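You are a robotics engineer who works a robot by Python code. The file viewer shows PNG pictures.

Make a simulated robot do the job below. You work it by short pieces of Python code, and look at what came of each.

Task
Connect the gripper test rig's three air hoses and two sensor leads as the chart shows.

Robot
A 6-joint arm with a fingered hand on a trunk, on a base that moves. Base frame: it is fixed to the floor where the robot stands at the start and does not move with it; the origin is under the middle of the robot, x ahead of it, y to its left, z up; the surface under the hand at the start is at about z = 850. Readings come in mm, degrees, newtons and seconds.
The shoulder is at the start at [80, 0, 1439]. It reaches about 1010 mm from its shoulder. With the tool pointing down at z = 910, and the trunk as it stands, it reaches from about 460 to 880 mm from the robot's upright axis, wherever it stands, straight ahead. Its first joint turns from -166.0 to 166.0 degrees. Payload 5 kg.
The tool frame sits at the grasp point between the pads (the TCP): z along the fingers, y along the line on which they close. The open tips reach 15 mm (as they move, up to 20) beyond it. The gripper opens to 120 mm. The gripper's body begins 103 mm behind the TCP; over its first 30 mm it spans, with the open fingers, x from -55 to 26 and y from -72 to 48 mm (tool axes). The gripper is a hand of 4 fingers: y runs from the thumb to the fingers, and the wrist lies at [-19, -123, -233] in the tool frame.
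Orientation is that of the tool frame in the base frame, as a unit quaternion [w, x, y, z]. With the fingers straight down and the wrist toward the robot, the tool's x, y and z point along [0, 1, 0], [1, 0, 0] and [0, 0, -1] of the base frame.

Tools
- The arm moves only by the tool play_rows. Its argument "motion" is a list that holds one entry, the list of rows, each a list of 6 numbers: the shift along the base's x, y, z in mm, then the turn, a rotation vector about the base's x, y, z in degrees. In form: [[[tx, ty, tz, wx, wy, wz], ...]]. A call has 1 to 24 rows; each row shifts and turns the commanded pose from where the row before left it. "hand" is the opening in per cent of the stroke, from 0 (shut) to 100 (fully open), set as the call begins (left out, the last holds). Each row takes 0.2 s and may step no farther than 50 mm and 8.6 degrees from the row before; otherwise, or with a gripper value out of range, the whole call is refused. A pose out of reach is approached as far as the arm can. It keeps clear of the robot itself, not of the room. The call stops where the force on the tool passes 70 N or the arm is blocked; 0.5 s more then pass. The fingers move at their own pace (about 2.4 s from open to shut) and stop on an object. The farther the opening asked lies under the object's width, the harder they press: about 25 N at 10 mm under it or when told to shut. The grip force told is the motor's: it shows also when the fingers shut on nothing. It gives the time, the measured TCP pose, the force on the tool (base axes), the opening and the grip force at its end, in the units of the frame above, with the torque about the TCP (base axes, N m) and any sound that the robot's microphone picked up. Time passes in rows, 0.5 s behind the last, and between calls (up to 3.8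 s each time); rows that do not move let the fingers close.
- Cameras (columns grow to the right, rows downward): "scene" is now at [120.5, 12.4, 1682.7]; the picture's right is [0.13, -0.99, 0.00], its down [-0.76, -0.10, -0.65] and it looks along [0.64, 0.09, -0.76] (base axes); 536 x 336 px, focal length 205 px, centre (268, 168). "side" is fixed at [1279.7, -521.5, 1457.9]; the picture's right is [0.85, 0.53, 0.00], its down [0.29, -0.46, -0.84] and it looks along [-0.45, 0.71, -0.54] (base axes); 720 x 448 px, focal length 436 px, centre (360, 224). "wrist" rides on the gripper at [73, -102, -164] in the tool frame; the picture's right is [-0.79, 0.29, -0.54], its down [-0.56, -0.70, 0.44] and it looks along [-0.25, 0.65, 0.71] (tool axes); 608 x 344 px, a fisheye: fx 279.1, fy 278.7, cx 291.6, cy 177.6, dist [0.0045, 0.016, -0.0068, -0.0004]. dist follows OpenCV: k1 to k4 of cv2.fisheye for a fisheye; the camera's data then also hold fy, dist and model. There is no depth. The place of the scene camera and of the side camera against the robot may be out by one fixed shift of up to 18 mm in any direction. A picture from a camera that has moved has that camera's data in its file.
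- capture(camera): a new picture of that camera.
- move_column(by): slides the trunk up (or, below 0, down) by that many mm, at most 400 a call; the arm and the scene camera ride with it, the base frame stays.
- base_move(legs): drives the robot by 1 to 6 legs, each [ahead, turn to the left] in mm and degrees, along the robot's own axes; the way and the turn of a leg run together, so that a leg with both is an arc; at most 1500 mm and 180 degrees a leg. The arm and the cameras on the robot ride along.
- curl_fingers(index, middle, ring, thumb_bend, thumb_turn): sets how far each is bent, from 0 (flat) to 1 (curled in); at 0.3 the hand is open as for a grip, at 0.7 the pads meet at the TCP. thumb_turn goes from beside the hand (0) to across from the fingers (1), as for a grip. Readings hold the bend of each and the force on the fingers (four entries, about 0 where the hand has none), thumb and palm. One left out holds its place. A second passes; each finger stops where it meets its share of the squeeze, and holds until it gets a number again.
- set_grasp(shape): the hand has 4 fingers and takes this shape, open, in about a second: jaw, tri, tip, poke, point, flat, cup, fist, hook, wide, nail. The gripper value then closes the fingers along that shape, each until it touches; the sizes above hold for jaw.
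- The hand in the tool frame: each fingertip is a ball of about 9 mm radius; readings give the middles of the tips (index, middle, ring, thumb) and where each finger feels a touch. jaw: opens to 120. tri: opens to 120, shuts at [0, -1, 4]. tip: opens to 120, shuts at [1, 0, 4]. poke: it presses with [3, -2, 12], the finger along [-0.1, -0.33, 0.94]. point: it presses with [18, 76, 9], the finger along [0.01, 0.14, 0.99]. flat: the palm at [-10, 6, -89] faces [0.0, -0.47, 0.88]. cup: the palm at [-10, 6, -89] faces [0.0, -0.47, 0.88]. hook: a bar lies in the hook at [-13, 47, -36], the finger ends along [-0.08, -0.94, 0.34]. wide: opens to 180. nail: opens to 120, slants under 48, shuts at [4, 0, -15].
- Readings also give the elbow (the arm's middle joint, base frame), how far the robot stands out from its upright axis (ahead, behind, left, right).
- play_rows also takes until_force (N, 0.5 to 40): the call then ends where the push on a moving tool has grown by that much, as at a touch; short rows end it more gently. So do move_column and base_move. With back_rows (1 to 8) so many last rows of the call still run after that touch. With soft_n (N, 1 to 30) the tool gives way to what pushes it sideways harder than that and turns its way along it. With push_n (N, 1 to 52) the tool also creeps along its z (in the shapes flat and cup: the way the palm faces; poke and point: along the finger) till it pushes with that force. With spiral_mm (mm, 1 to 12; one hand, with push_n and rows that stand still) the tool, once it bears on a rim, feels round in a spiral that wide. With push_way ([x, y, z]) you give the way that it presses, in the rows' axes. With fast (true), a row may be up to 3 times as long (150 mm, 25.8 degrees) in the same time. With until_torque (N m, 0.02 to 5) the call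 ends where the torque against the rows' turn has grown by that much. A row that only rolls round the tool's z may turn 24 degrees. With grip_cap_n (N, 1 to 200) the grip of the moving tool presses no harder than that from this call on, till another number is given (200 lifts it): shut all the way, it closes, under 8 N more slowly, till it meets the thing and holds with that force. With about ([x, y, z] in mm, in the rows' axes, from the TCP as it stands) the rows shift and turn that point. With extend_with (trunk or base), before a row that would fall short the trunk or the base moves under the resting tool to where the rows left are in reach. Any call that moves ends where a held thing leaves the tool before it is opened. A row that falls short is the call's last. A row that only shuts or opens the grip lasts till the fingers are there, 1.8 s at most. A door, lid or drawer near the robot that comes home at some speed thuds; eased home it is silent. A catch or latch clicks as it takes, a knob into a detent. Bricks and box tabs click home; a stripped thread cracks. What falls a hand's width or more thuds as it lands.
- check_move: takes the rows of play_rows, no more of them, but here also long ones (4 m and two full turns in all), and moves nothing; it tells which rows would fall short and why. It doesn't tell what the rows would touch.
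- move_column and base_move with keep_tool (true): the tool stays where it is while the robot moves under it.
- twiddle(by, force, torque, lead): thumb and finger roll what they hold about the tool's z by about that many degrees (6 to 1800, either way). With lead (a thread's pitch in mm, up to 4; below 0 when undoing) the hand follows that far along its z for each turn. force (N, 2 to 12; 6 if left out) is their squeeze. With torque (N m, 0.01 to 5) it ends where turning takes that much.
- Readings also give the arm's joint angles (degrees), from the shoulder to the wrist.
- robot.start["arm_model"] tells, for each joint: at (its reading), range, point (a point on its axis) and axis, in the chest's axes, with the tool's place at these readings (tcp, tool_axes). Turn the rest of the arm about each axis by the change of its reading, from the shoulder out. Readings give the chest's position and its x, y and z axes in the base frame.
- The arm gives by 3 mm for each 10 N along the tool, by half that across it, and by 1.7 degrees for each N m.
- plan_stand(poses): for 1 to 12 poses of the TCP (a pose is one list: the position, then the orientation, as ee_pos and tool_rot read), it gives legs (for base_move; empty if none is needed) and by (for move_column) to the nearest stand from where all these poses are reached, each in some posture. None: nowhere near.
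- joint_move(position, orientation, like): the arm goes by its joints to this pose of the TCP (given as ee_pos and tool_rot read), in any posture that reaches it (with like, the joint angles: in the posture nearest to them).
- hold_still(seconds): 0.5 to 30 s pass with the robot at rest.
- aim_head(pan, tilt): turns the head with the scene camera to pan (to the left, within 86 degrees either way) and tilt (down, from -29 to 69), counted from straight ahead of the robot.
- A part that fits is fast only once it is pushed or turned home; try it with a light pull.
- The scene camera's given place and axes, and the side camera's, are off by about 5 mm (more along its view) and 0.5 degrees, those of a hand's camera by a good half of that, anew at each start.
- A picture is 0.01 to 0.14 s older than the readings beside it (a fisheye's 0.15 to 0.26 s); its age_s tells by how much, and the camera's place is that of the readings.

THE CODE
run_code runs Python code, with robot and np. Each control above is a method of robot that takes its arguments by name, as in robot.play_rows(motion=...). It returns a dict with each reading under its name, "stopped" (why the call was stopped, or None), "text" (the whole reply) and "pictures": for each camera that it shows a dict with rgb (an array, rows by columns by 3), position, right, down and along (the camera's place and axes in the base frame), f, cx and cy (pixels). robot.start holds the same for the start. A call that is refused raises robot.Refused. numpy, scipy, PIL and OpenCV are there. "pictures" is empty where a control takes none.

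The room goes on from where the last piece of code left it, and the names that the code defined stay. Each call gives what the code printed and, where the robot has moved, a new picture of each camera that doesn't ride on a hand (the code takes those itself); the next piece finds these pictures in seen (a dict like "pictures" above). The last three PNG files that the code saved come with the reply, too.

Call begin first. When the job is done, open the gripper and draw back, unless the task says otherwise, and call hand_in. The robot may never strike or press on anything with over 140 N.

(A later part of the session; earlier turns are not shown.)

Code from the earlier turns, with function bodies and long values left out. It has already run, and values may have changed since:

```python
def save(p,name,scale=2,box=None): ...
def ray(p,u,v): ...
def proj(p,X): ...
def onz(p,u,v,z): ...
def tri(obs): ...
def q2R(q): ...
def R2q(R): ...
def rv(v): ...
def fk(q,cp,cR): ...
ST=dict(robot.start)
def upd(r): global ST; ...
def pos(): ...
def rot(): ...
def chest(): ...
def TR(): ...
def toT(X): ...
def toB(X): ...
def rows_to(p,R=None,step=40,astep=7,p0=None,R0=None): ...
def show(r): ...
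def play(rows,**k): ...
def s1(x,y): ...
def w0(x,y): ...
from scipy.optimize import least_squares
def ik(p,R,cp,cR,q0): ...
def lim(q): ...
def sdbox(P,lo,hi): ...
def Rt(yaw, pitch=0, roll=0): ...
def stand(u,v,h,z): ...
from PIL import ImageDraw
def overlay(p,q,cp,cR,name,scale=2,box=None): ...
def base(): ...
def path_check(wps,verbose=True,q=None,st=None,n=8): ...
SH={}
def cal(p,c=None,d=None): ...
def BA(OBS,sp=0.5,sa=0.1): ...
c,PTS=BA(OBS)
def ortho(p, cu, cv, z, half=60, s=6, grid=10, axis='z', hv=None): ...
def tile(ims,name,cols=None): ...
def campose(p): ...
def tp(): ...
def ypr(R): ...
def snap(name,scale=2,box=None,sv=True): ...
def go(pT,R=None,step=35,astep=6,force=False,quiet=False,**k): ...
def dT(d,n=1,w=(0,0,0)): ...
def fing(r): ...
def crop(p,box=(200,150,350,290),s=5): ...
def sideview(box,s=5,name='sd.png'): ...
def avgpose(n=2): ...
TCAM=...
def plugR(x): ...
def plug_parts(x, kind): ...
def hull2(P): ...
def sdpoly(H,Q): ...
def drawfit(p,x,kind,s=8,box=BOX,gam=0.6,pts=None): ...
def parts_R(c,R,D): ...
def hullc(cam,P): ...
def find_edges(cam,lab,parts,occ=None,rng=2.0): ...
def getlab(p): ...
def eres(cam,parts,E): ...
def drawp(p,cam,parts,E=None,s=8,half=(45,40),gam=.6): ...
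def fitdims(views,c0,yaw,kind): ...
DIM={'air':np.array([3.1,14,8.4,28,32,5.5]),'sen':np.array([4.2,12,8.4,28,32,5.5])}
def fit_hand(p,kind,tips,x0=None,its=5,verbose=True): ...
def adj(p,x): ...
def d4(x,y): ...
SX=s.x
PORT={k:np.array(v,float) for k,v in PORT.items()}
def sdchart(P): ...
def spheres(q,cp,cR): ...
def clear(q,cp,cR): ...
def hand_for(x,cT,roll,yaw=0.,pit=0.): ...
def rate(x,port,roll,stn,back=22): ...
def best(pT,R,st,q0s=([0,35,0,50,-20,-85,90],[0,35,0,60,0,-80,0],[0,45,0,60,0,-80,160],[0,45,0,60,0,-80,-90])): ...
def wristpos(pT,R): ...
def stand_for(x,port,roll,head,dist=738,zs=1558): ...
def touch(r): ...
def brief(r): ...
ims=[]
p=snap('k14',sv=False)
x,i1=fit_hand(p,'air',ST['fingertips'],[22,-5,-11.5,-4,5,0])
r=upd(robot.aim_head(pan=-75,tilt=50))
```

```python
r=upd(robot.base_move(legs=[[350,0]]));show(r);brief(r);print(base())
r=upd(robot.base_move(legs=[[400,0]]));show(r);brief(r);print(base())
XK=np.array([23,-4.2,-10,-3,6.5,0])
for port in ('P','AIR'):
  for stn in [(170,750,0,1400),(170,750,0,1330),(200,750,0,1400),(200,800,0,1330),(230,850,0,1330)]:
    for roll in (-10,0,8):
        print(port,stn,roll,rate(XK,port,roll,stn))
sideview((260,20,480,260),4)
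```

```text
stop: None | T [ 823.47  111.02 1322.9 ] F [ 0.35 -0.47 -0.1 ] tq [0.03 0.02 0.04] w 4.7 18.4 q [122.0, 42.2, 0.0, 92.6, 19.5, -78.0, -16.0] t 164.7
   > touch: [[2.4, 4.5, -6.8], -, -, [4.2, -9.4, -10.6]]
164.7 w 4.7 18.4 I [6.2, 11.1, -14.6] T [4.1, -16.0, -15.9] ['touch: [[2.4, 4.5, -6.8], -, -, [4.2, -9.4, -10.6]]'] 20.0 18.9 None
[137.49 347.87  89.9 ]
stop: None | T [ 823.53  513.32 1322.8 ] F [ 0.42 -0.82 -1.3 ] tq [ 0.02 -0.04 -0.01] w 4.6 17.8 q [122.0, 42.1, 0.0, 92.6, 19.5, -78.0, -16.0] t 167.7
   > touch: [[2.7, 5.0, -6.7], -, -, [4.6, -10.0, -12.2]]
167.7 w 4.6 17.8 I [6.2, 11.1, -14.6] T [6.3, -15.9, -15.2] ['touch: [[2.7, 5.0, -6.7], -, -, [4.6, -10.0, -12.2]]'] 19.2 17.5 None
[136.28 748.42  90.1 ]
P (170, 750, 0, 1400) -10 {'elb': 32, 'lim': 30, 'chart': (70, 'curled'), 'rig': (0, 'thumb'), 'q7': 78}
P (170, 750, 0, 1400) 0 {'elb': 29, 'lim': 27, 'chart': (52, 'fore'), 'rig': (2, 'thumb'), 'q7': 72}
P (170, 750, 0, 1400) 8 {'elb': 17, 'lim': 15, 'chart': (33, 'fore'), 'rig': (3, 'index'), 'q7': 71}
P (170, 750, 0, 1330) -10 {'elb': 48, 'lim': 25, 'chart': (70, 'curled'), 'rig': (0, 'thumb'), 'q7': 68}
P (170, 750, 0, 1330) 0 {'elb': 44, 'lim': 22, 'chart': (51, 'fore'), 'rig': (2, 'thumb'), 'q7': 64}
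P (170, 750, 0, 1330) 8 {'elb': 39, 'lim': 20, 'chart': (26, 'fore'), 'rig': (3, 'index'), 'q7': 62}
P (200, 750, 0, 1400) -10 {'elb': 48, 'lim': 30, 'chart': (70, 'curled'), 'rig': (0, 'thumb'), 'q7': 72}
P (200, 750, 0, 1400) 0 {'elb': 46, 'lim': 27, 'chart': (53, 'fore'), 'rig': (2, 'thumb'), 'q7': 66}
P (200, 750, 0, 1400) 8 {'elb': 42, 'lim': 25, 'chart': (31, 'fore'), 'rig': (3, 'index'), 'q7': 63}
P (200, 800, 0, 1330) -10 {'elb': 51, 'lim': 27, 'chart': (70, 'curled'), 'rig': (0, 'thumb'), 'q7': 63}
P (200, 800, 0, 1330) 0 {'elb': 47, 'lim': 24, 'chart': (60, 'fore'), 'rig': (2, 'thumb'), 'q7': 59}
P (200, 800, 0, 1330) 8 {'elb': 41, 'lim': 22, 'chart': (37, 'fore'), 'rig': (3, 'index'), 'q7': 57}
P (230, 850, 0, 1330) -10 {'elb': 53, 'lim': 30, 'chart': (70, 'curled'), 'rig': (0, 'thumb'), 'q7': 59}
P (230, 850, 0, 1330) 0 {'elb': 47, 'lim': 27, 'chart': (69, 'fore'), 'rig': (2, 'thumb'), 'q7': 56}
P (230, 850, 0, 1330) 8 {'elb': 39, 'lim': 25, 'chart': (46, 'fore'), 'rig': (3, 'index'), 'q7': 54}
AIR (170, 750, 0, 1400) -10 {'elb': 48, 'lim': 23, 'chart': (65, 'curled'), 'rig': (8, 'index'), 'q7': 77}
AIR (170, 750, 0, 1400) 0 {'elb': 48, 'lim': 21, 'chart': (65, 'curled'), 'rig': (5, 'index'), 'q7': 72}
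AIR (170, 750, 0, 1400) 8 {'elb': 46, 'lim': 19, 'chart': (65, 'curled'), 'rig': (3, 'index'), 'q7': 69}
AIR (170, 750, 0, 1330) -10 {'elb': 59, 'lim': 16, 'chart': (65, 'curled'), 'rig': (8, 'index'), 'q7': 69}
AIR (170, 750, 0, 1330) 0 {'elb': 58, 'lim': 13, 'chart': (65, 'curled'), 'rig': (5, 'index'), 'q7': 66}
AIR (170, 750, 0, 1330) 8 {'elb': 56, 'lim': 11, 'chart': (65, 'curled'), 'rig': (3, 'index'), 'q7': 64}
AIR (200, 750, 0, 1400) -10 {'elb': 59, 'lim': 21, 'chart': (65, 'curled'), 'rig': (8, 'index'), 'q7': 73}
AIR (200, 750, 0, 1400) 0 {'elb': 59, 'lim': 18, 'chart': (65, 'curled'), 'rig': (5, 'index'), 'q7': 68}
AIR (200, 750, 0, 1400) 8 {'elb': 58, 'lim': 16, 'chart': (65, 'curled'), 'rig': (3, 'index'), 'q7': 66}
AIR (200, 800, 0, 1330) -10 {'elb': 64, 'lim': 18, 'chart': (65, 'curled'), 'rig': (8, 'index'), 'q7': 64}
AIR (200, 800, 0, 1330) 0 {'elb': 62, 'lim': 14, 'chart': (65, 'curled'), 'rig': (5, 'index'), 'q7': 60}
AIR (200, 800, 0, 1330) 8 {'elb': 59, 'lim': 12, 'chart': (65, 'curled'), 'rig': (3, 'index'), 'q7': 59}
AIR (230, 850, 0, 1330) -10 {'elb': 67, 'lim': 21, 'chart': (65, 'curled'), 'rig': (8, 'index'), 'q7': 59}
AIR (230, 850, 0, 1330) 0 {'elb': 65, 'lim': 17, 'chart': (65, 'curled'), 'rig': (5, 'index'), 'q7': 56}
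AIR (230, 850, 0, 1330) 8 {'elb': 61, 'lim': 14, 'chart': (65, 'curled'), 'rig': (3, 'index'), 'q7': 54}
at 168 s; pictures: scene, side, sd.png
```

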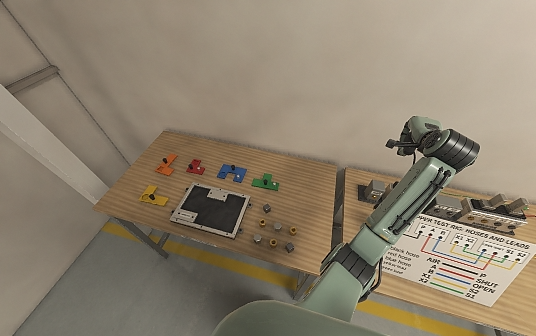

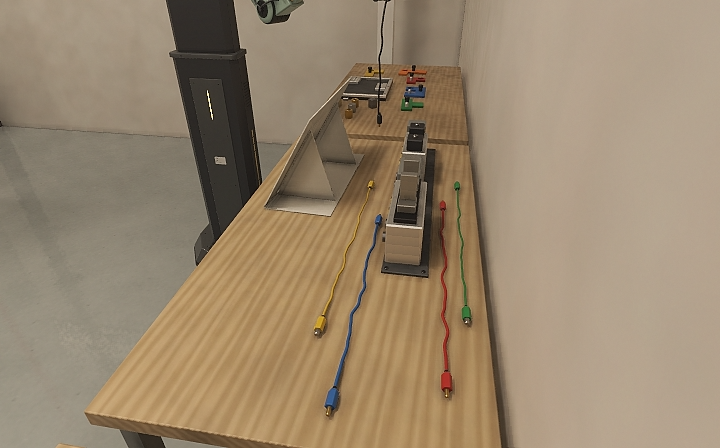

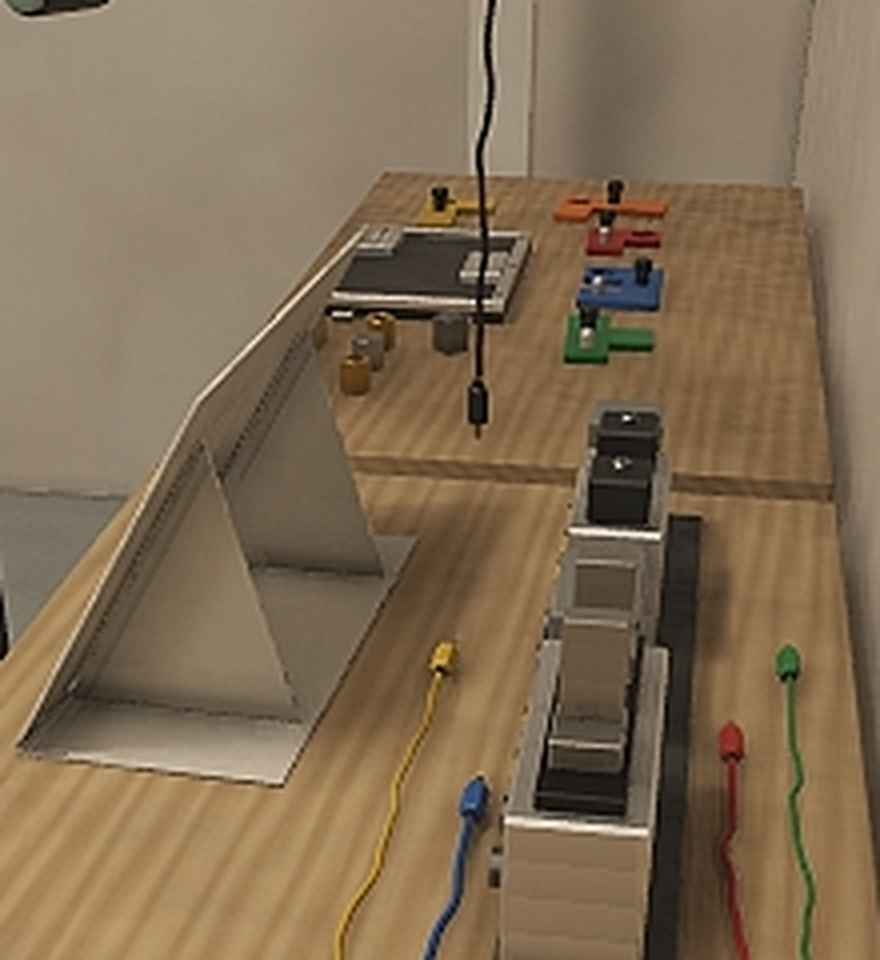

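```python
r=upd(robot.base_move(legs=[[105,0]],keep_tool=True));show(r);print(base())
r=upd(robot.base_move(legs=[[0,-90]],keep_tool=True));show(r);print(base())
r=upd(robot.base_move(legs=[[45,0]],keep_tool=True));show(r);brief(r);print(base())
r=upd(robot.aim_head(pan=-25,tilt=50))
b=base()
for z in (1400,1350,1300):
    for roll in (-12,-5): print(z,roll,rate(XK,'P',roll,(*b,z)),rate(XK,'AIR',roll,(*b,z)))
```

```text
stop: None | T [ 823.96  518.02 1323.4 ] F [0.32 0.52 0.1 ] tq [-0.02 -0.04  0.01] w 4.6 17.8 q [125.1, 44.6, 0.0, 87.5, 22.5, -76.4, -19.1] t 173.8
   > touch: [[3.2, 4.4, -6.9], -, -, [4.9, -10.2, -12.3]]
   > cut short: leg 1
[138.38 787.71  90.5 ]
stop: None | T [ 818.88  503.67 1323.6 ] F [ 0.22  0.02 -0.1 ] tq [ 0.02 -0.02  0.03] w 5.0 17.8 q [32.8, 33.1, 0.0, 112.0, 19.8, -88.2, -13.0] t 187.3
   > touch: [[3.9, 4.6, -6.3], -, -, [4.5, -10.5, -11.4]]
[136.32 788.23  -0.9 ]
stop: None | T [ 819.99  503.21 1321.1 ] F [ 1.08 -0.01 -1.2 ] tq [ 0.02 -0.03  0.  ] w 5.0 17.8 q [35.9, 29.6, 0.0, 119.3, 22.4, -92.2, -13.2] t 188.9
   > touch: [[3.7, 5.0, -6.8], -, -, [4.9, -9.8, -11.5]]
188.9 w 5.0 17.8 I [6.2, 11.1, -14.6] T [6.3, -15.9, -15.2] ['touch: [[3.7, 5.0, -6.8], -, -, [4.9, -9.8, -11.5]]'] 19.2 18.0 None
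[186.11 786.66  -0.8 ]
1400 -12 {'elb': 33, 'lim': 31, 'chart': (70, 'curled'), 'rig': (0, 'thumb'), 'q7': 77} {'elb': 50, 'lim': 26, 'chart': (65, 'curled'), 'rig': (10, 'index'), 'q7': 75}
1400 -5 {'elb': 32, 'lim': 30, 'chart': (71, 'curled'), 'rig': (1, 'thumb'), 'q7': 72} {'elb': 50, 'lim': 24, 'chart': (65, 'curled'), 'rig': (6, 'index'), 'q7': 71}
1350 -12 {'elb': 45, 'lim': 30, 'chart': (70, 'curled'), 'rig': (0, 'thumb'), 'q7': 69} {'elb': 58, 'lim': 21, 'chart': (65, 'curled'), 'rig': (10, 'index'), 'q7': 69}
1350 -5 {'elb': 43, 'lim': 27, 'chart': (71, 'curled'), 'rig': (1, 'thumb'), 'q7': 66} {'elb': 58, 'lim': 18, 'chart': (65, 'curled'), 'rig': (6, 'index'), 'q7': 66}
1300 -12 {'elb': 53, 'lim': 25, 'chart': (70, 'curled'), 'rig': (0, 'thumb'), 'q7': 63} {'elb': 64, 'lim': 16, 'chart': (65, 'curled'), 'rig': (10, 'index'), 'q7': 64}
1300 -5 {'elb': 51, 'lim': 22, 'chart': (71, 'curled'), 'rig': (1, 'thumb'), 'q7': 60} {'elb': 63, 'lim': 13, 'chart': (65, 'curled'), 'rig': (6, 'index'), 'q7': 61}
at 191 s; pictures: scene, side
```

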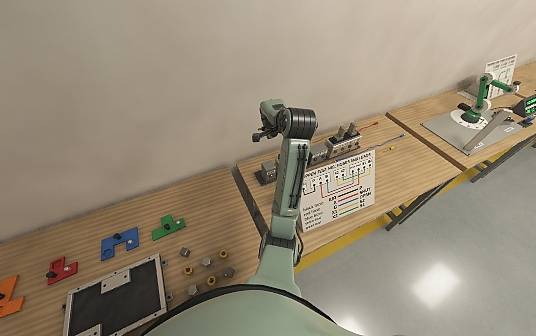

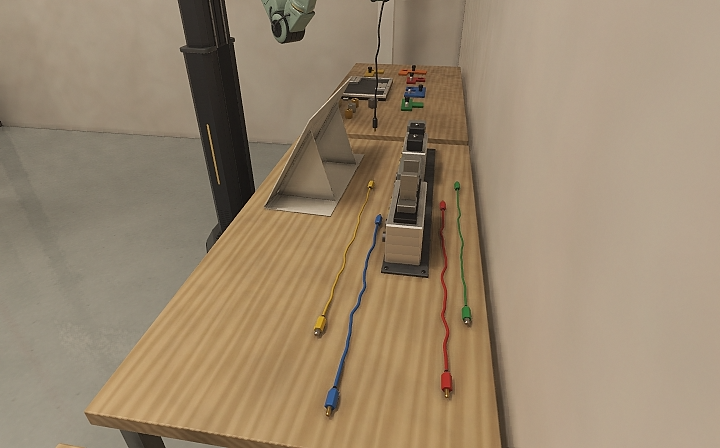

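```python
def side():
    return adj(robot.capture(camera='side')['pictures']['side'],SX)
def onv(p,u,v,vv):
    o,d=ray(p,u,v);o,d=toT(o),toT(d);return o+d*(vv-o[1])/d[1]
print(onv(side(),374,134,445))
path_check([([860,510,1310],Rt(40,0,-25)),([895,500,1300],Rt(0,0,-25)),([830,495,1170],Rt(0,0,-15))])
r=go([860,510,1310],Rt(40,0,-25),step=10,astep=4,quiet=True);brief(r)
r=go([895,500,1300],Rt(0,0,-25),step=10,astep=4,quiet=True);brief(r)
p=snap('k15',2)
sideview((300,0,460,200),5)
```

```text
[792.13 445.   916.13]
  wp [ 860  510 1310] q [15, 29, 0, 114, -30, -86, 20] lim 24.2 err 0.0 {'chart': (229, 'thumb'), 'wall': (234, 'index'), 'table': (302, 'upper'), 'rig': (361, 'thumb'), 'next': (1206, 'curled')}
  wp [ 895  500 1300] q [6, 46, 0, 79, -63, -100, 56] lim 14.9 err 0.0 {'chart': (229, 'thumb'), 'wall': (141, 'cam'), 'table': (302, 'upper'), 'rig': (344, 'thumb'), 'next': (1206, 'curled')}
  wp [ 830  495 1170] q [11, 32, 0, 88, -52, -100, 60] lim 14.5 err 0.0 {'chart': (123, 'curled'), 'wall': (141, 'cam'), 'table': (302, 'upper'), 'rig': (229, 'index'), 'next': (1202, 'index')}
193.1 w 5.0 17.9 I [6.2, 11.1, -14.6] T [6.3, -15.9, -15.2] ['touch: [[4.2, 5.4, -7.4], -, -, [3.5, -9.5, -11.1]]'] 19.1 18.0 None
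195.8 w 5.0 18.3 I [6.2, 11.1, -14.6] T [6.3, -15.9, -15.2] ['touch: [[4.0, 5.4, -6.7], -, -, [5.1, -10.0, -10.2]]'] 19.2 18.1 None
k15 T [ 896.35  500.73 1300.01] ypr [  0.03  -0.13 -25.02]
at 197 s; pictures: scene, side, k15.png, sd.png
```

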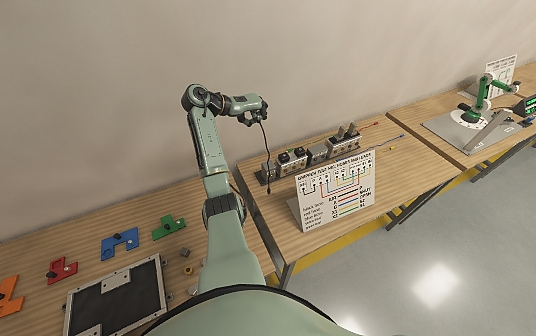

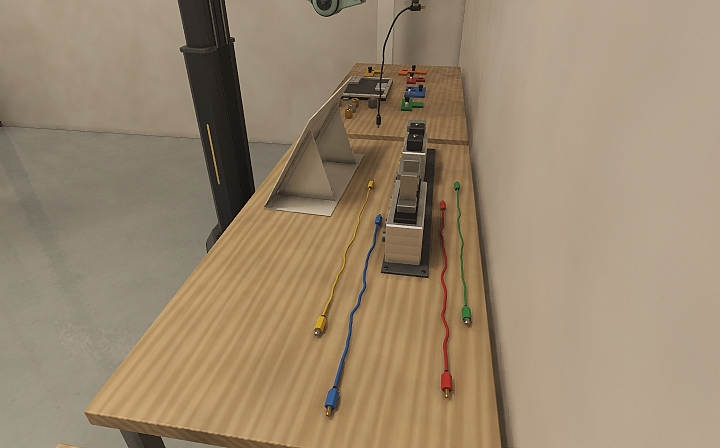

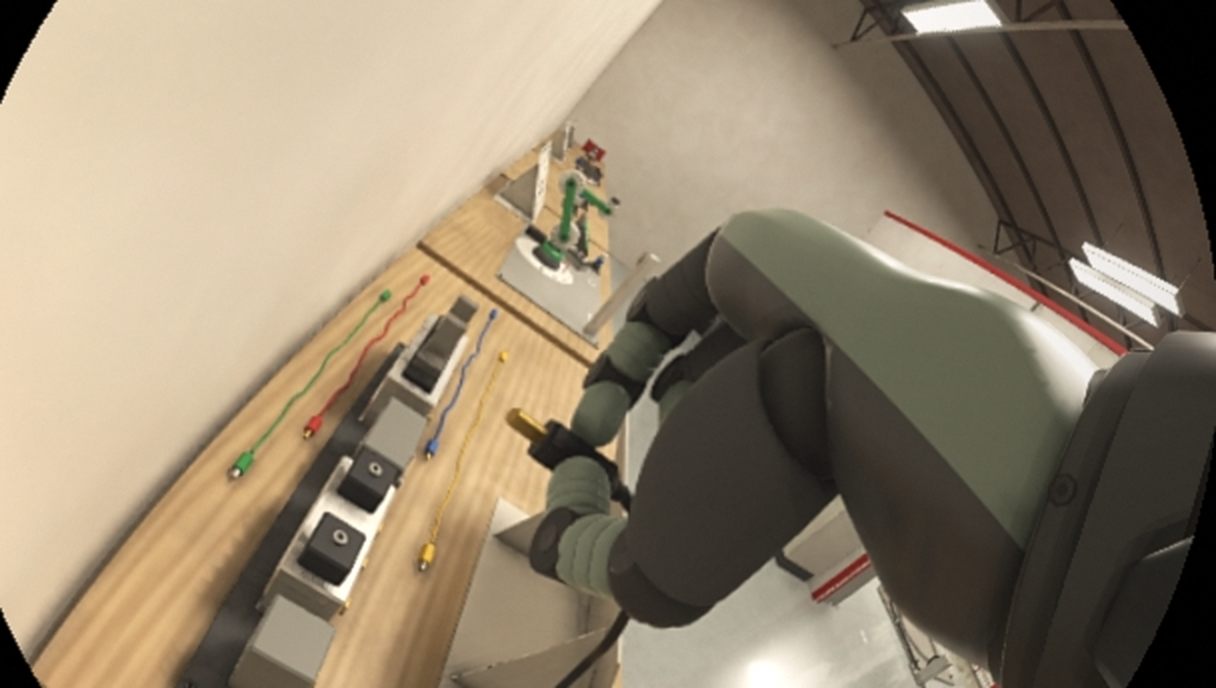

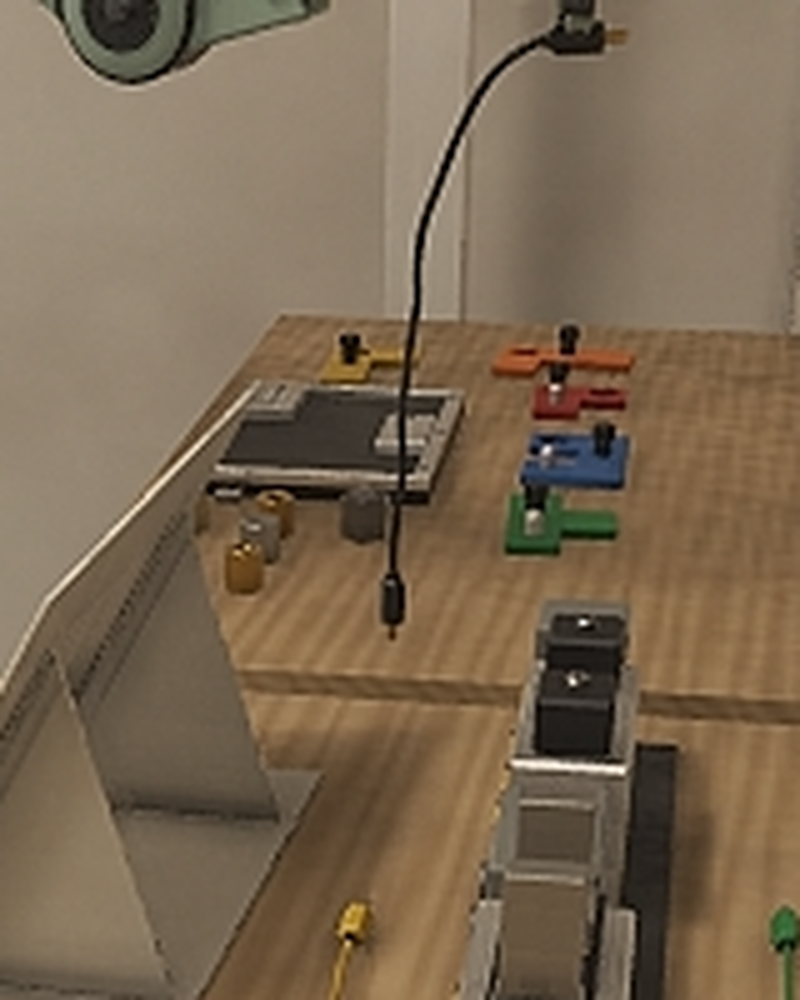

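```python
def scene(): return robot.capture(camera='scene')['pictures']['scene']
X,e=tri([(side(),378,127),(scene(),269,193.5)]);print(toT(X),e)
r=go([950,500,1290],Rt(0,0,-25),step=8,quiet=True)
r=upd(robot.hold_still(seconds=1.5))
r=go([950,500,1238],Rt(0,0,-22),step=6,quiet=True);brief(r)
a=crop(side(),(300,0,460,200),4)
r=go([880,500,1200],Rt(0,0,-18),step=7,quiet=True);brief(r)
b=crop(side(),(300,0,460,200),4)
r=go([850,498,1140],Rt(0,0,-14),step=7,quiet=True);brief(r)
tile([a,b,crop(side(),(300,0,460,200),4)],'sd.png')
save(scene(),'s.png',6,(200,110,340,250))
```

```text
[800.27 495.72 923.88] [1.32 1.32]
202.7 w 5.0 17.9 I [6.2, 11.1, -14.6] T [6.3, -15.9, -15.2] ['touch: [[4.0, 4.7, -7.2], -, -, [4.1, -10.3, -10.9]]'] 19.1 18.2 None
206.2 w 5.0 17.9 I [6.2, 11.1, -14.6] T [6.3, -15.9, -15.2] ['touch: [[4.0, 4.5, -7.7], -, -, [4.1, -10.0, -11.1]]'] 19.0 18.3 None
208.6 w 5.0 18.1 I [6.2, 11.1, -14.6] T [6.3, -15.9, -15.2] ['touch: [[4.2, 4.9, -7.3], -, -, [4.4, -9.4, -10.7]]'] 18.9 18.1 None
at 209 s; pictures: scene, side, sd.png, s.png
```

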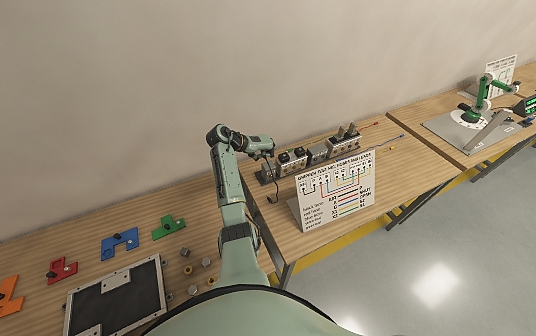

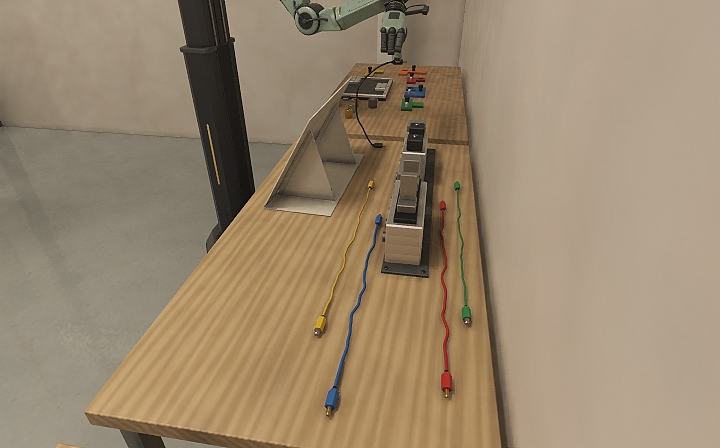

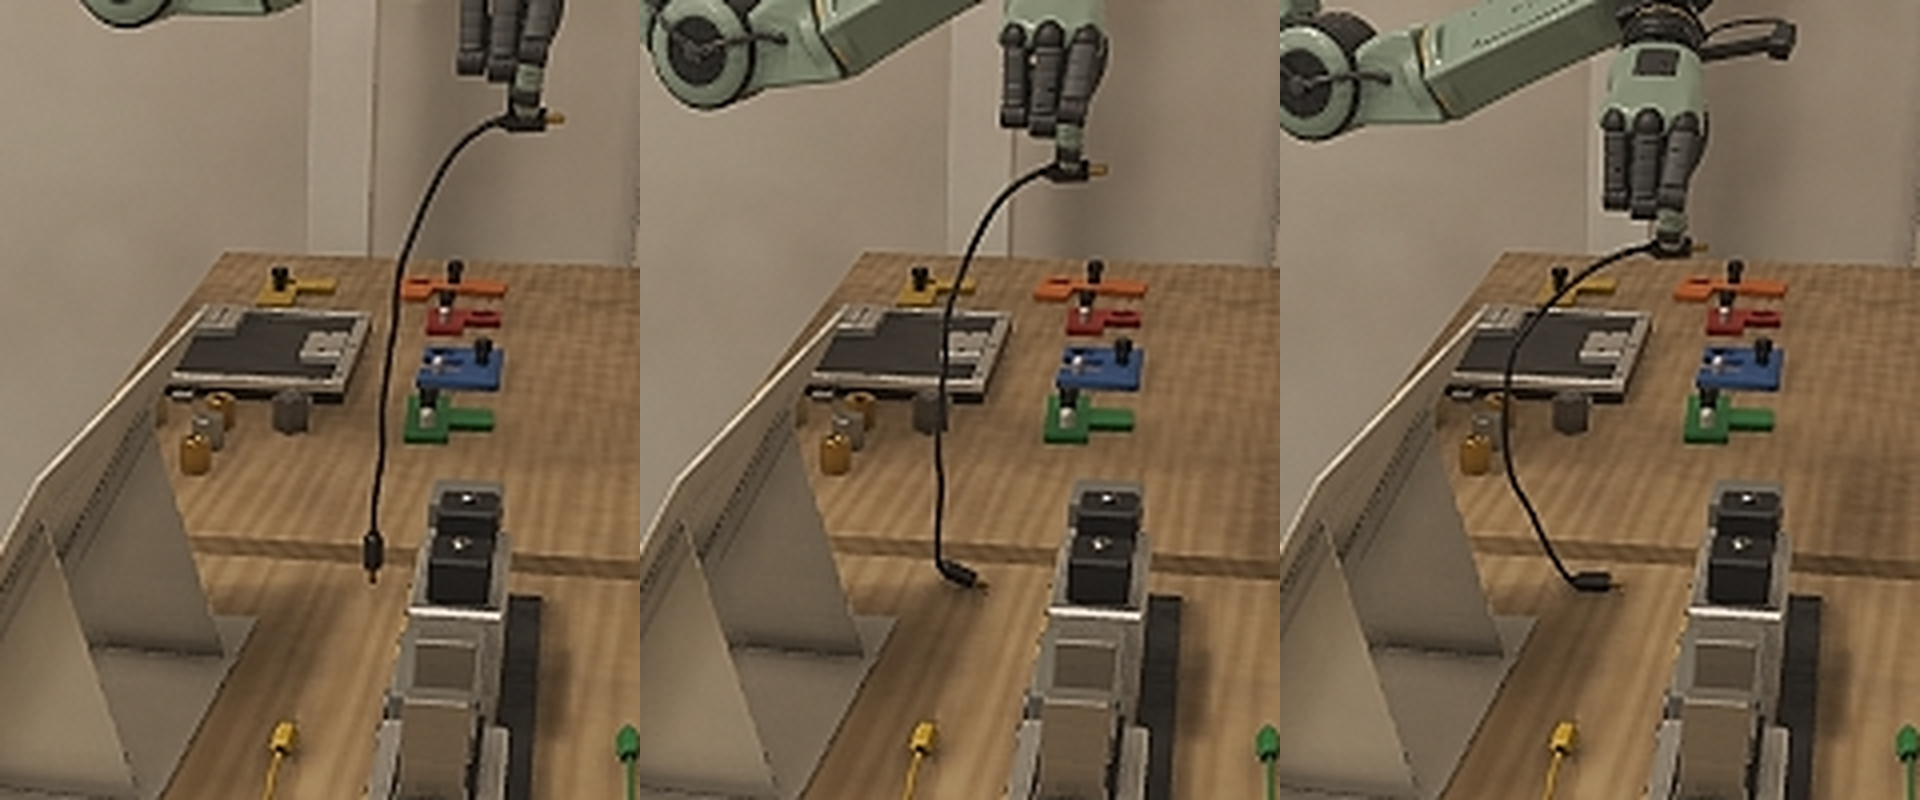

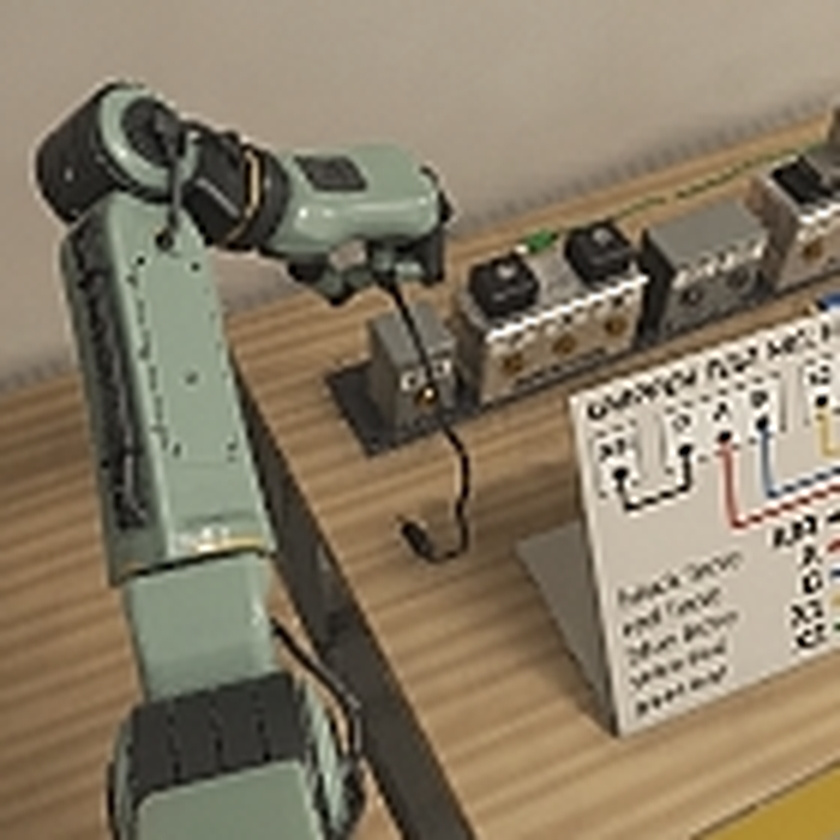

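```python
r=go([845,470,1060],Rt(0,0,-12),step=8,quiet=True);brief(r)
print(path_check([([845,470,1060],Rt(0,0,-12))],st=(chest()[0]-[0,0,185],chest()[1])))
r=upd(robot.move_column(by=-185,keep_tool=True));show(r);print(r['chest position'])
a=crop(side(),(300,60,460,220),4)
r=go([840,420,980],Rt(0,0,-10),step=8,quiet=True);brief(r)
b=crop(side(),(300,60,460,220),4)
r=go([835,360,915],Rt(0,0,-8),step=8);brief(r)
tile([a,b,crop(side(),(300,60,460,220),4)],'sd.png')
save(scene(),'s.png',6,(200,110,340,250))
p=snap('k16',2)
```

```text
211.2 w 5.0 17.4 I [6.2, 11.1, -14.6] T [6.3, -15.9, -15.2] ['touch: [[3.7, 4.9, -6.9], -, -, [4.3, -9.9, -11.1]]'] 18.8 17.9 None
  wp [ 845  470 1060] q [14, 40, 0, 88, -49, -105, 52] lim 10.5 err 0.0 {'chart': (56, 'curled'), 'wall': (190, 'cam'), 'table': (57, 'thumb'), 'rig': (34, 'index'), 'next': (1173, 'index')}
True
stop: None | T [ 848.07  470.14 1061.1 ] F [-0.32  0.02 -1.6 ] tq [0.   0.   0.01] w 5.0 18.4 q [14.0, 40.1, 0.0, 87.8, -48.4, -104.5, 52.3] t 214.3
   > touch: [[3.6, 5.1, -6.8], -, -, [4.1, -9.7, -11.3]]
[-134.4, 797.1, 1373.1]
217.3 w 5.0 18.3 I [6.2, 11.1, -14.6] T [6.3, -15.9, -15.2] ['touch: [[4.1, 4.9, -6.6], -, -, [4.8, -9.8, -10.9]]'] 18.7 17.9 None
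stop: None | T [837.44 358.51 915.5 ] F [ 0.15  0.37 -0.8 ] tq [-0.02 -0.01 -0.01] w 4.9 18.1 q [25.5, 38.1, 0.0, 67.1, -39.7, -83.2, 60.8] t 220.8
   > touch: [[3.8, 4.6, -7.5], -, -, [4.2, -9.6, -10.1]]
   > joints allow a turn about the tool's z of: [40.0, -140.0]
220.8 w 4.9 18.1 I [6.2, 11.1, -14.6] T [6.3, -15.9, -15.2] ['touch: [[3.8, 4.6, -7.5], -, -, [4.2, -9.6, -10.1]]'] 19.6 19.4 None
k16 T [837.4  358.47 915.58] ypr [ 0.06 -0.28 -8.19]
at 223 s; pictures: scene, side, sd.png, s.png, k16.png
```

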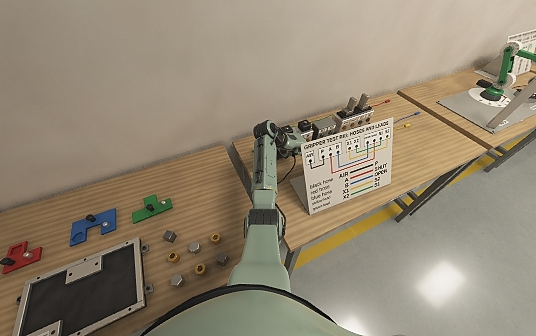

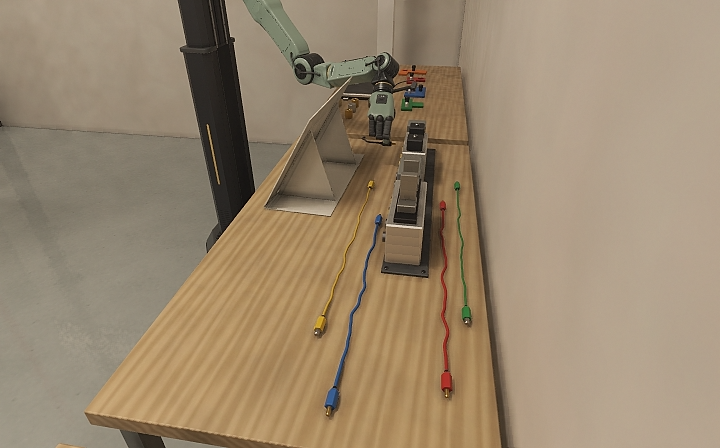

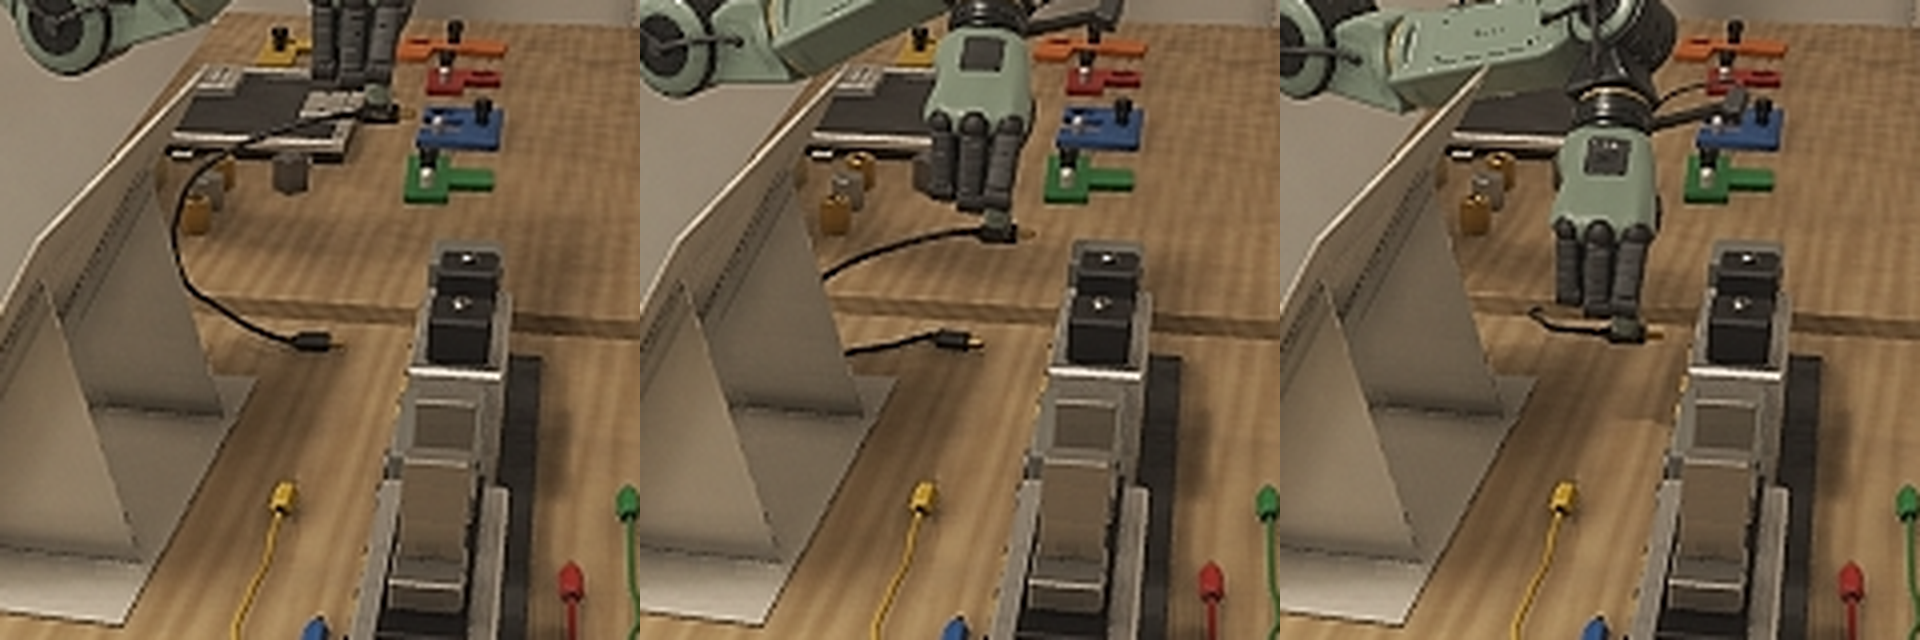

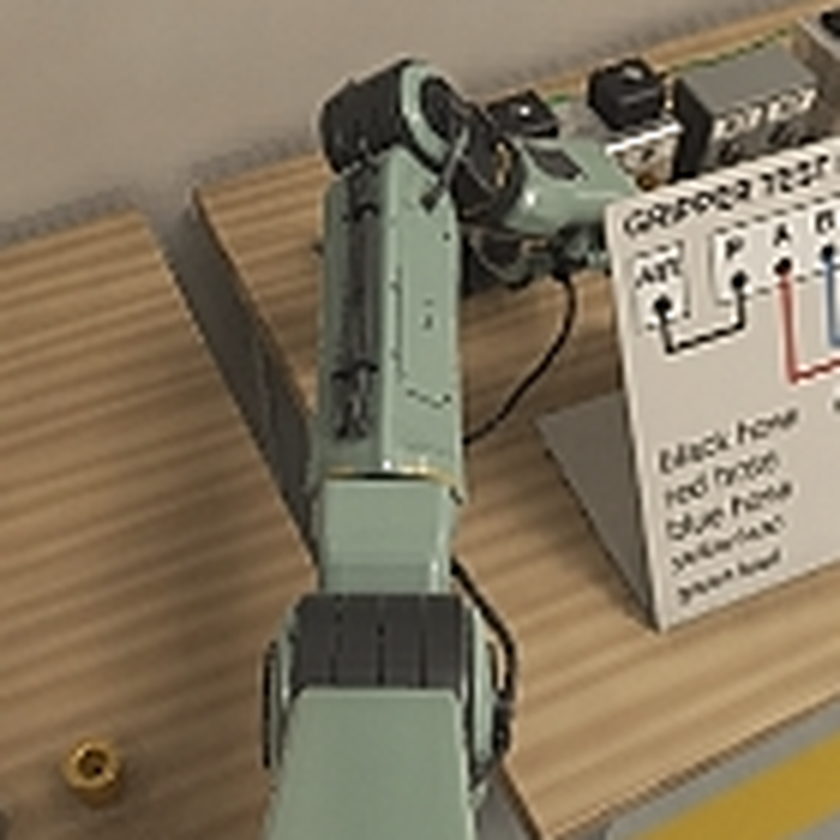

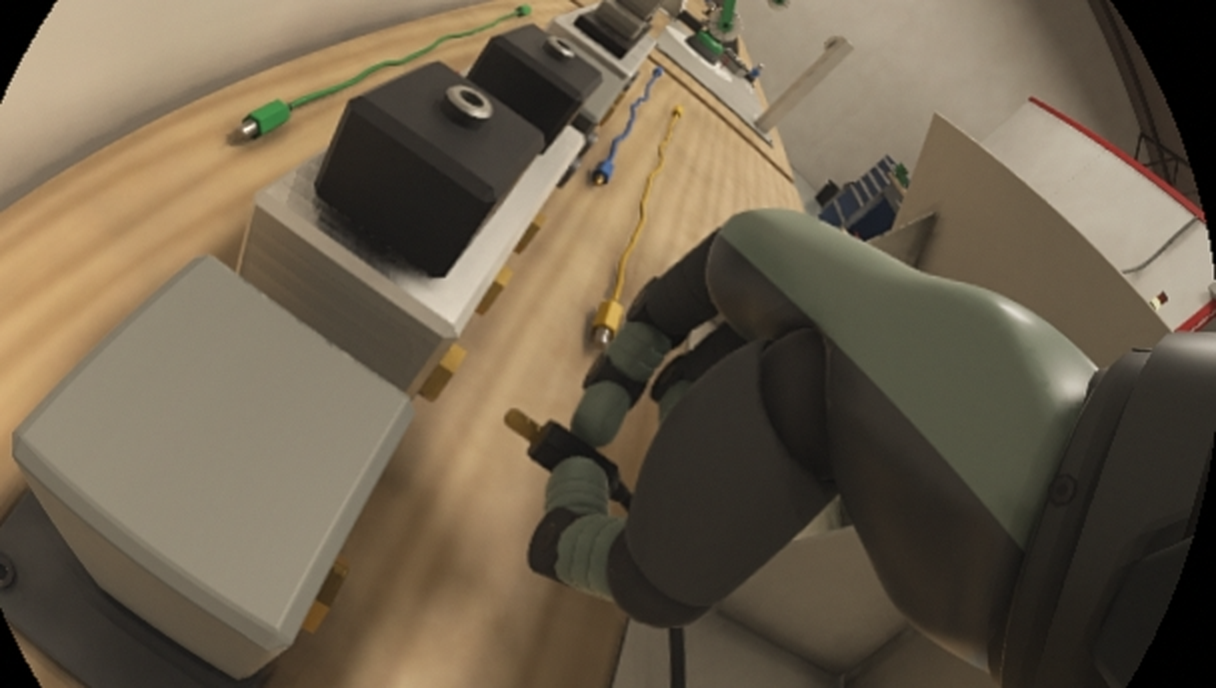

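```python
import re,ast
def touchpts(r):
    l=touch(r)
    if not l: return None
    a=re.findall(r'\[([-\d.]+), ([-\d.]+), ([-\d.]+)\]',l[0]);return np.array(a,float)
def fit_hand(p,kind,tips,tch,x0=None,its=5,verbose=True):
    tips=np.array(tips);I,T=tips[0],tips[3];mid=tch.mean(0);lab=getlab(p)
    tuv=proj(TCAM,T);tr=9.6*279/np.linalg.norm(T-TCAM['position']);t2=proj(TCAM,T+[0,-20,-12])
    def occ(Q):
        e=t2-tuv;t=np.clip((Q-tuv)@e/(e@e),0,1)
        return (np.linalg.norm(Q-tuv-t[:,None]*e,axis=1)<tr+3)|(Q[:,0]>313+(268-Q[:,1])*0.30)
    def P(x): return parts_R(x[:3],plugR(x),DIM[kind])
    def pri(x):
        a=plugR(x)[:,0];d=mid-x[:3];d=d-a*(a@d);return np.r_[d/1.0,(x[3]+3)/10]
    starts=[]
    if x0 is None:
        for pit in (0,8):
            for ya in (2,-8):
                for ro in (0,30):
                    x=np.r_[0,0,0,ya,pit,ro];x[:3]=mid+plugR(x)[:,0]*17;starts.append(x)
    else:
        for ro in (0,15,-15):
            x=np.array(x0,float);x[5]+=ro;starts.append(x)
    res=[]
    for x in starts:
        for it in range(its):
            E=find_edges(TCAM,lab,P(x),occ,rng=[4,3,2,1.5,1.5,1.5][it])
            if it>=3: E['tip']=find_edges(TCAM,lab,P(x),occ,rng=1.3)['tip']
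            E['tip']=(E['tip'][0],E['tip'][1]*(.6 if it>=2 else .3))
            s=least_squares(lambda x:np.r_[eres(TCAM,P(x),E)/.3,pri(x)],x,loss='soft_l1',max_nfev=10);x=s.x
        r=sdpoly(hullc(TCAM,P(x)['body']),E['body'][0]);sc=(np.exp(-r**2/.3)*E['body'][1]).sum()
        if len(E['tip'][0]):
            r=sdpoly(hullc(TCAM,P(x)['tip']),E['tip'][0]);sc+=(np.exp(-r**2/.3)*E['tip'][1]).sum()
        res.append((sc,x,E,s))
    res.sort(key=lambda a:-a[0]);sc,x,E,s=res[0]
    tip=x[:3]+plugR(x)[:,0]*DIM[kind][1]
    if verbose:
        for a in res[:3]: print('  fit',round(a[0],1),a[1])
        print('  tip',tip,'touch mid',mid)
    return x,drawp(p,TCAM,P(x),E,s=8)
def touchavg(n=3):
    return np.mean([touchpts(upd(robot.hold_still(seconds=0.5))) for i in range(n)],0)
def draw_ports(p,cam,box,s,extra=None,off=np.zeros(3),gam=.7):
    im=crop(dict(rgb=(255*(p['rgb']/255.)**gam).astype(np.uint8)),box,s);d=ImageDraw.Draw(im)
    def pl(P,col):
        H=(proj(cam,np.array(P)@TR().T)+.5-box[:2])*s;d.line([tuple(h) for h in H],fill=col,width=1)
    for k,c in PORT.items():
        c=c+off
        if np.linalg.norm(toB(c)-cam['position'])>400 and 'tR' in cam: continue
        n=6 if k[0] not in 'XS' or k=='SHUT' else 24
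        a=np.arange(n+1)*2*np.pi/n;ring=np.stack([0*a,12*np.cos(a),12*np.sin(a)],1)
        pl(c+ring,(0,255,255));pl(c+ring+[9,0,0],(0,120,255))
        a=np.arange(25)*2*np.pi/24;pl(c+np.stack([0*a,4*np.cos(a),4*np.sin(a)],1),(255,0,255))
    if extra is not None:
        for P in extra: pl(P,(0,255,0))
    return im
def plugW(p,x,kind):
    R=p['tR']@plugR(x);c=toT(p['tp']+p['tR']@x[:3]);a=toT(R[:,0]);return c,a,c+a*DIM[kind][1]
x,i1=fit_hand(p,'air',ST['fingertips'],touchavg(),XK)
c,a,tip=plugW(p,x,'air');print('face',c,'axis',a,'tip',tip)
sd=side()
tile([i1,draw_ports(p,cal(p),(140,90,320,250),4),draw_ports(sd,sd,(365,125,410,165),16,extra=[[c-32*a,tip],[c+[0,0,8],c-[0,0,8]]])],'t.png')
```

```text
fit 78.1 [22.89 -3.41 -7.89  2.2   1.02 -8.98]
  fit 77.6 [23.   -3.94 -8.46  2.37  1.99  2.34]
  fit 77.5 [23.   -3.94 -8.45  2.36  2.    2.36]
  tip [36.88 -2.87 -8.14] touch mid [ 3.2  -2.23 -8.65]
face [860.25 363.01 923.01] axis [ 1.   -0.03  0.03] tip [874.24 362.53 923.41]
at 232 s; pictures: scene, side
```

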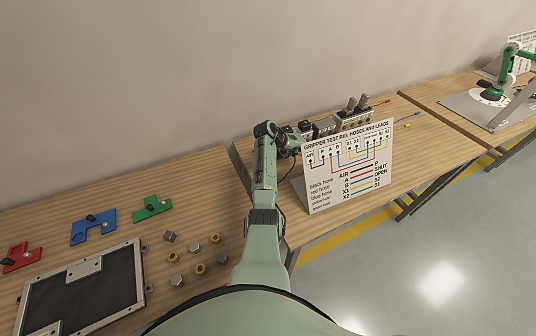

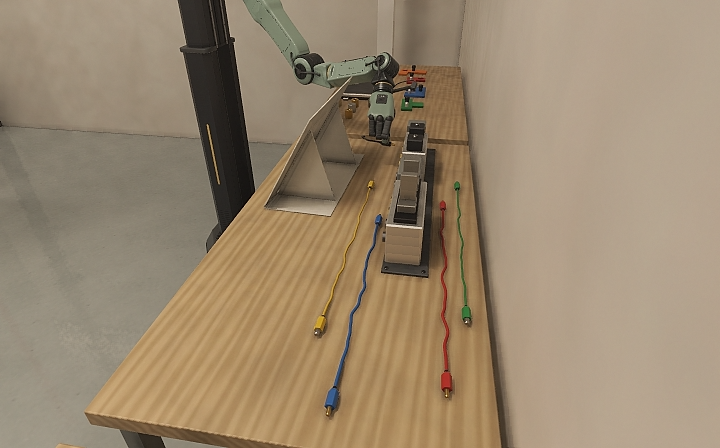

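View /workdir/runs/start0/t.png

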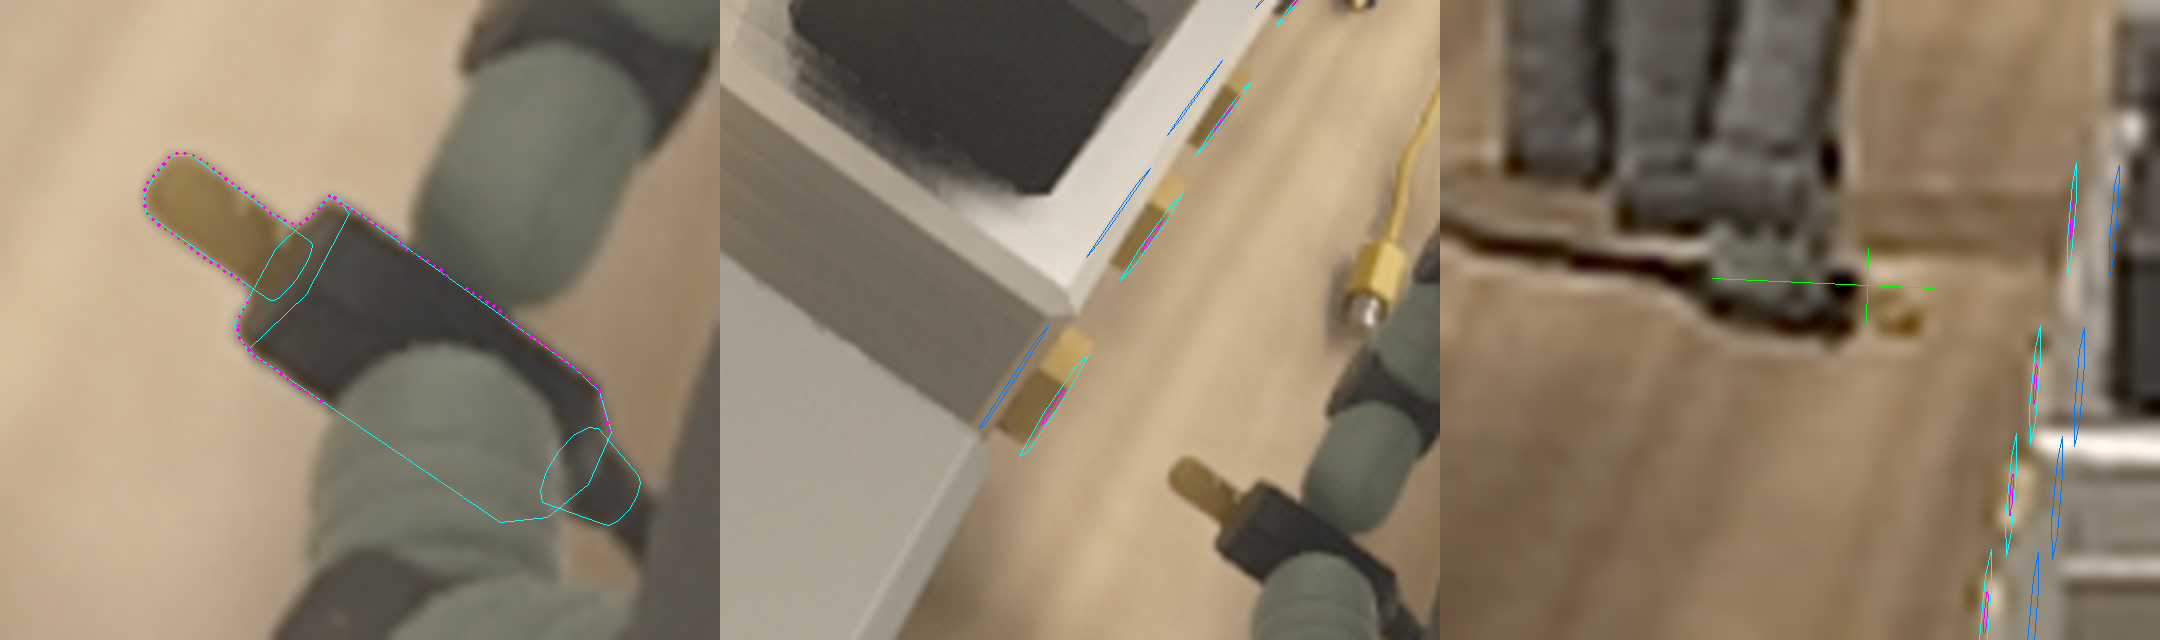

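```python
LM={k:np.array(v) for k,v in PTS.items()}
def zoomlm(p,names,half=12,s=10,off=np.zeros(3),cols=7):
    cam=cal(p) if 'tR' in p else p;ims=[];info={}
    for n in names:
        uv=proj(cam,toB(LM[n]+off))
        if not(2<uv[0]<p['rgb'].shape[1]-2 and 2<uv[1]<p['rgb'].shape[0]-2): continue
        c=uv.round().astype(int);box=(c[0]-half,c[1]-half,c[0]+half,c[1]+half)
        im=crop(p,box,s);d=ImageDraw.Draw(im);q=(uv+.5-box[:2])*s
        d.line([q[0]-6,q[1],q[0]+6,q[1]],fill=(0,255,255));d.line([q[0],q[1]-6,q[0],q[1]+6],fill=(0,255,255));d.text((2,2),n,fill=(255,0,0));ims.append(im);info[n]=(box[:2],uv)
    return ims,info
LM['yelF']=np.array([818.3,202.4,858.35]);LM['bluF']=np.array([867.06,9.3,856.8])
ims,info=zoomlm(SH['k16'],['sol1','sol2','bL','P','A','B','AIR','yelF','bluF'],half=16,s=10);print(info)
tile(ims,'t.png',5)
```

```text
{'sol1': ((np.int64(215), np.int64(38)), array([230.54,  53.97])), 'sol2': ((np.int64(262), np.int64(9)), array([278.18,  24.58])), 'P': ((np.int64(207), np.int64(175)), array([222.54, 190.82])), 'A': ((np.int64(228), np.int64(134)), array([243.73, 150.3 ])), 'B': ((np.int64(250), np.int64(102)), array([265.72, 118.17])), 'AIR': ((np.int64(148), np.int64(284)), array([163.73, 300.42])), 'yelF': ((np.int64(287), np.int64(151)), array([302.87, 166.52])), 'bluF': ((np.int64(284), np.int64(73)), array([300.  ,  89.26]))}
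at 232 s; pictures: t.png
```

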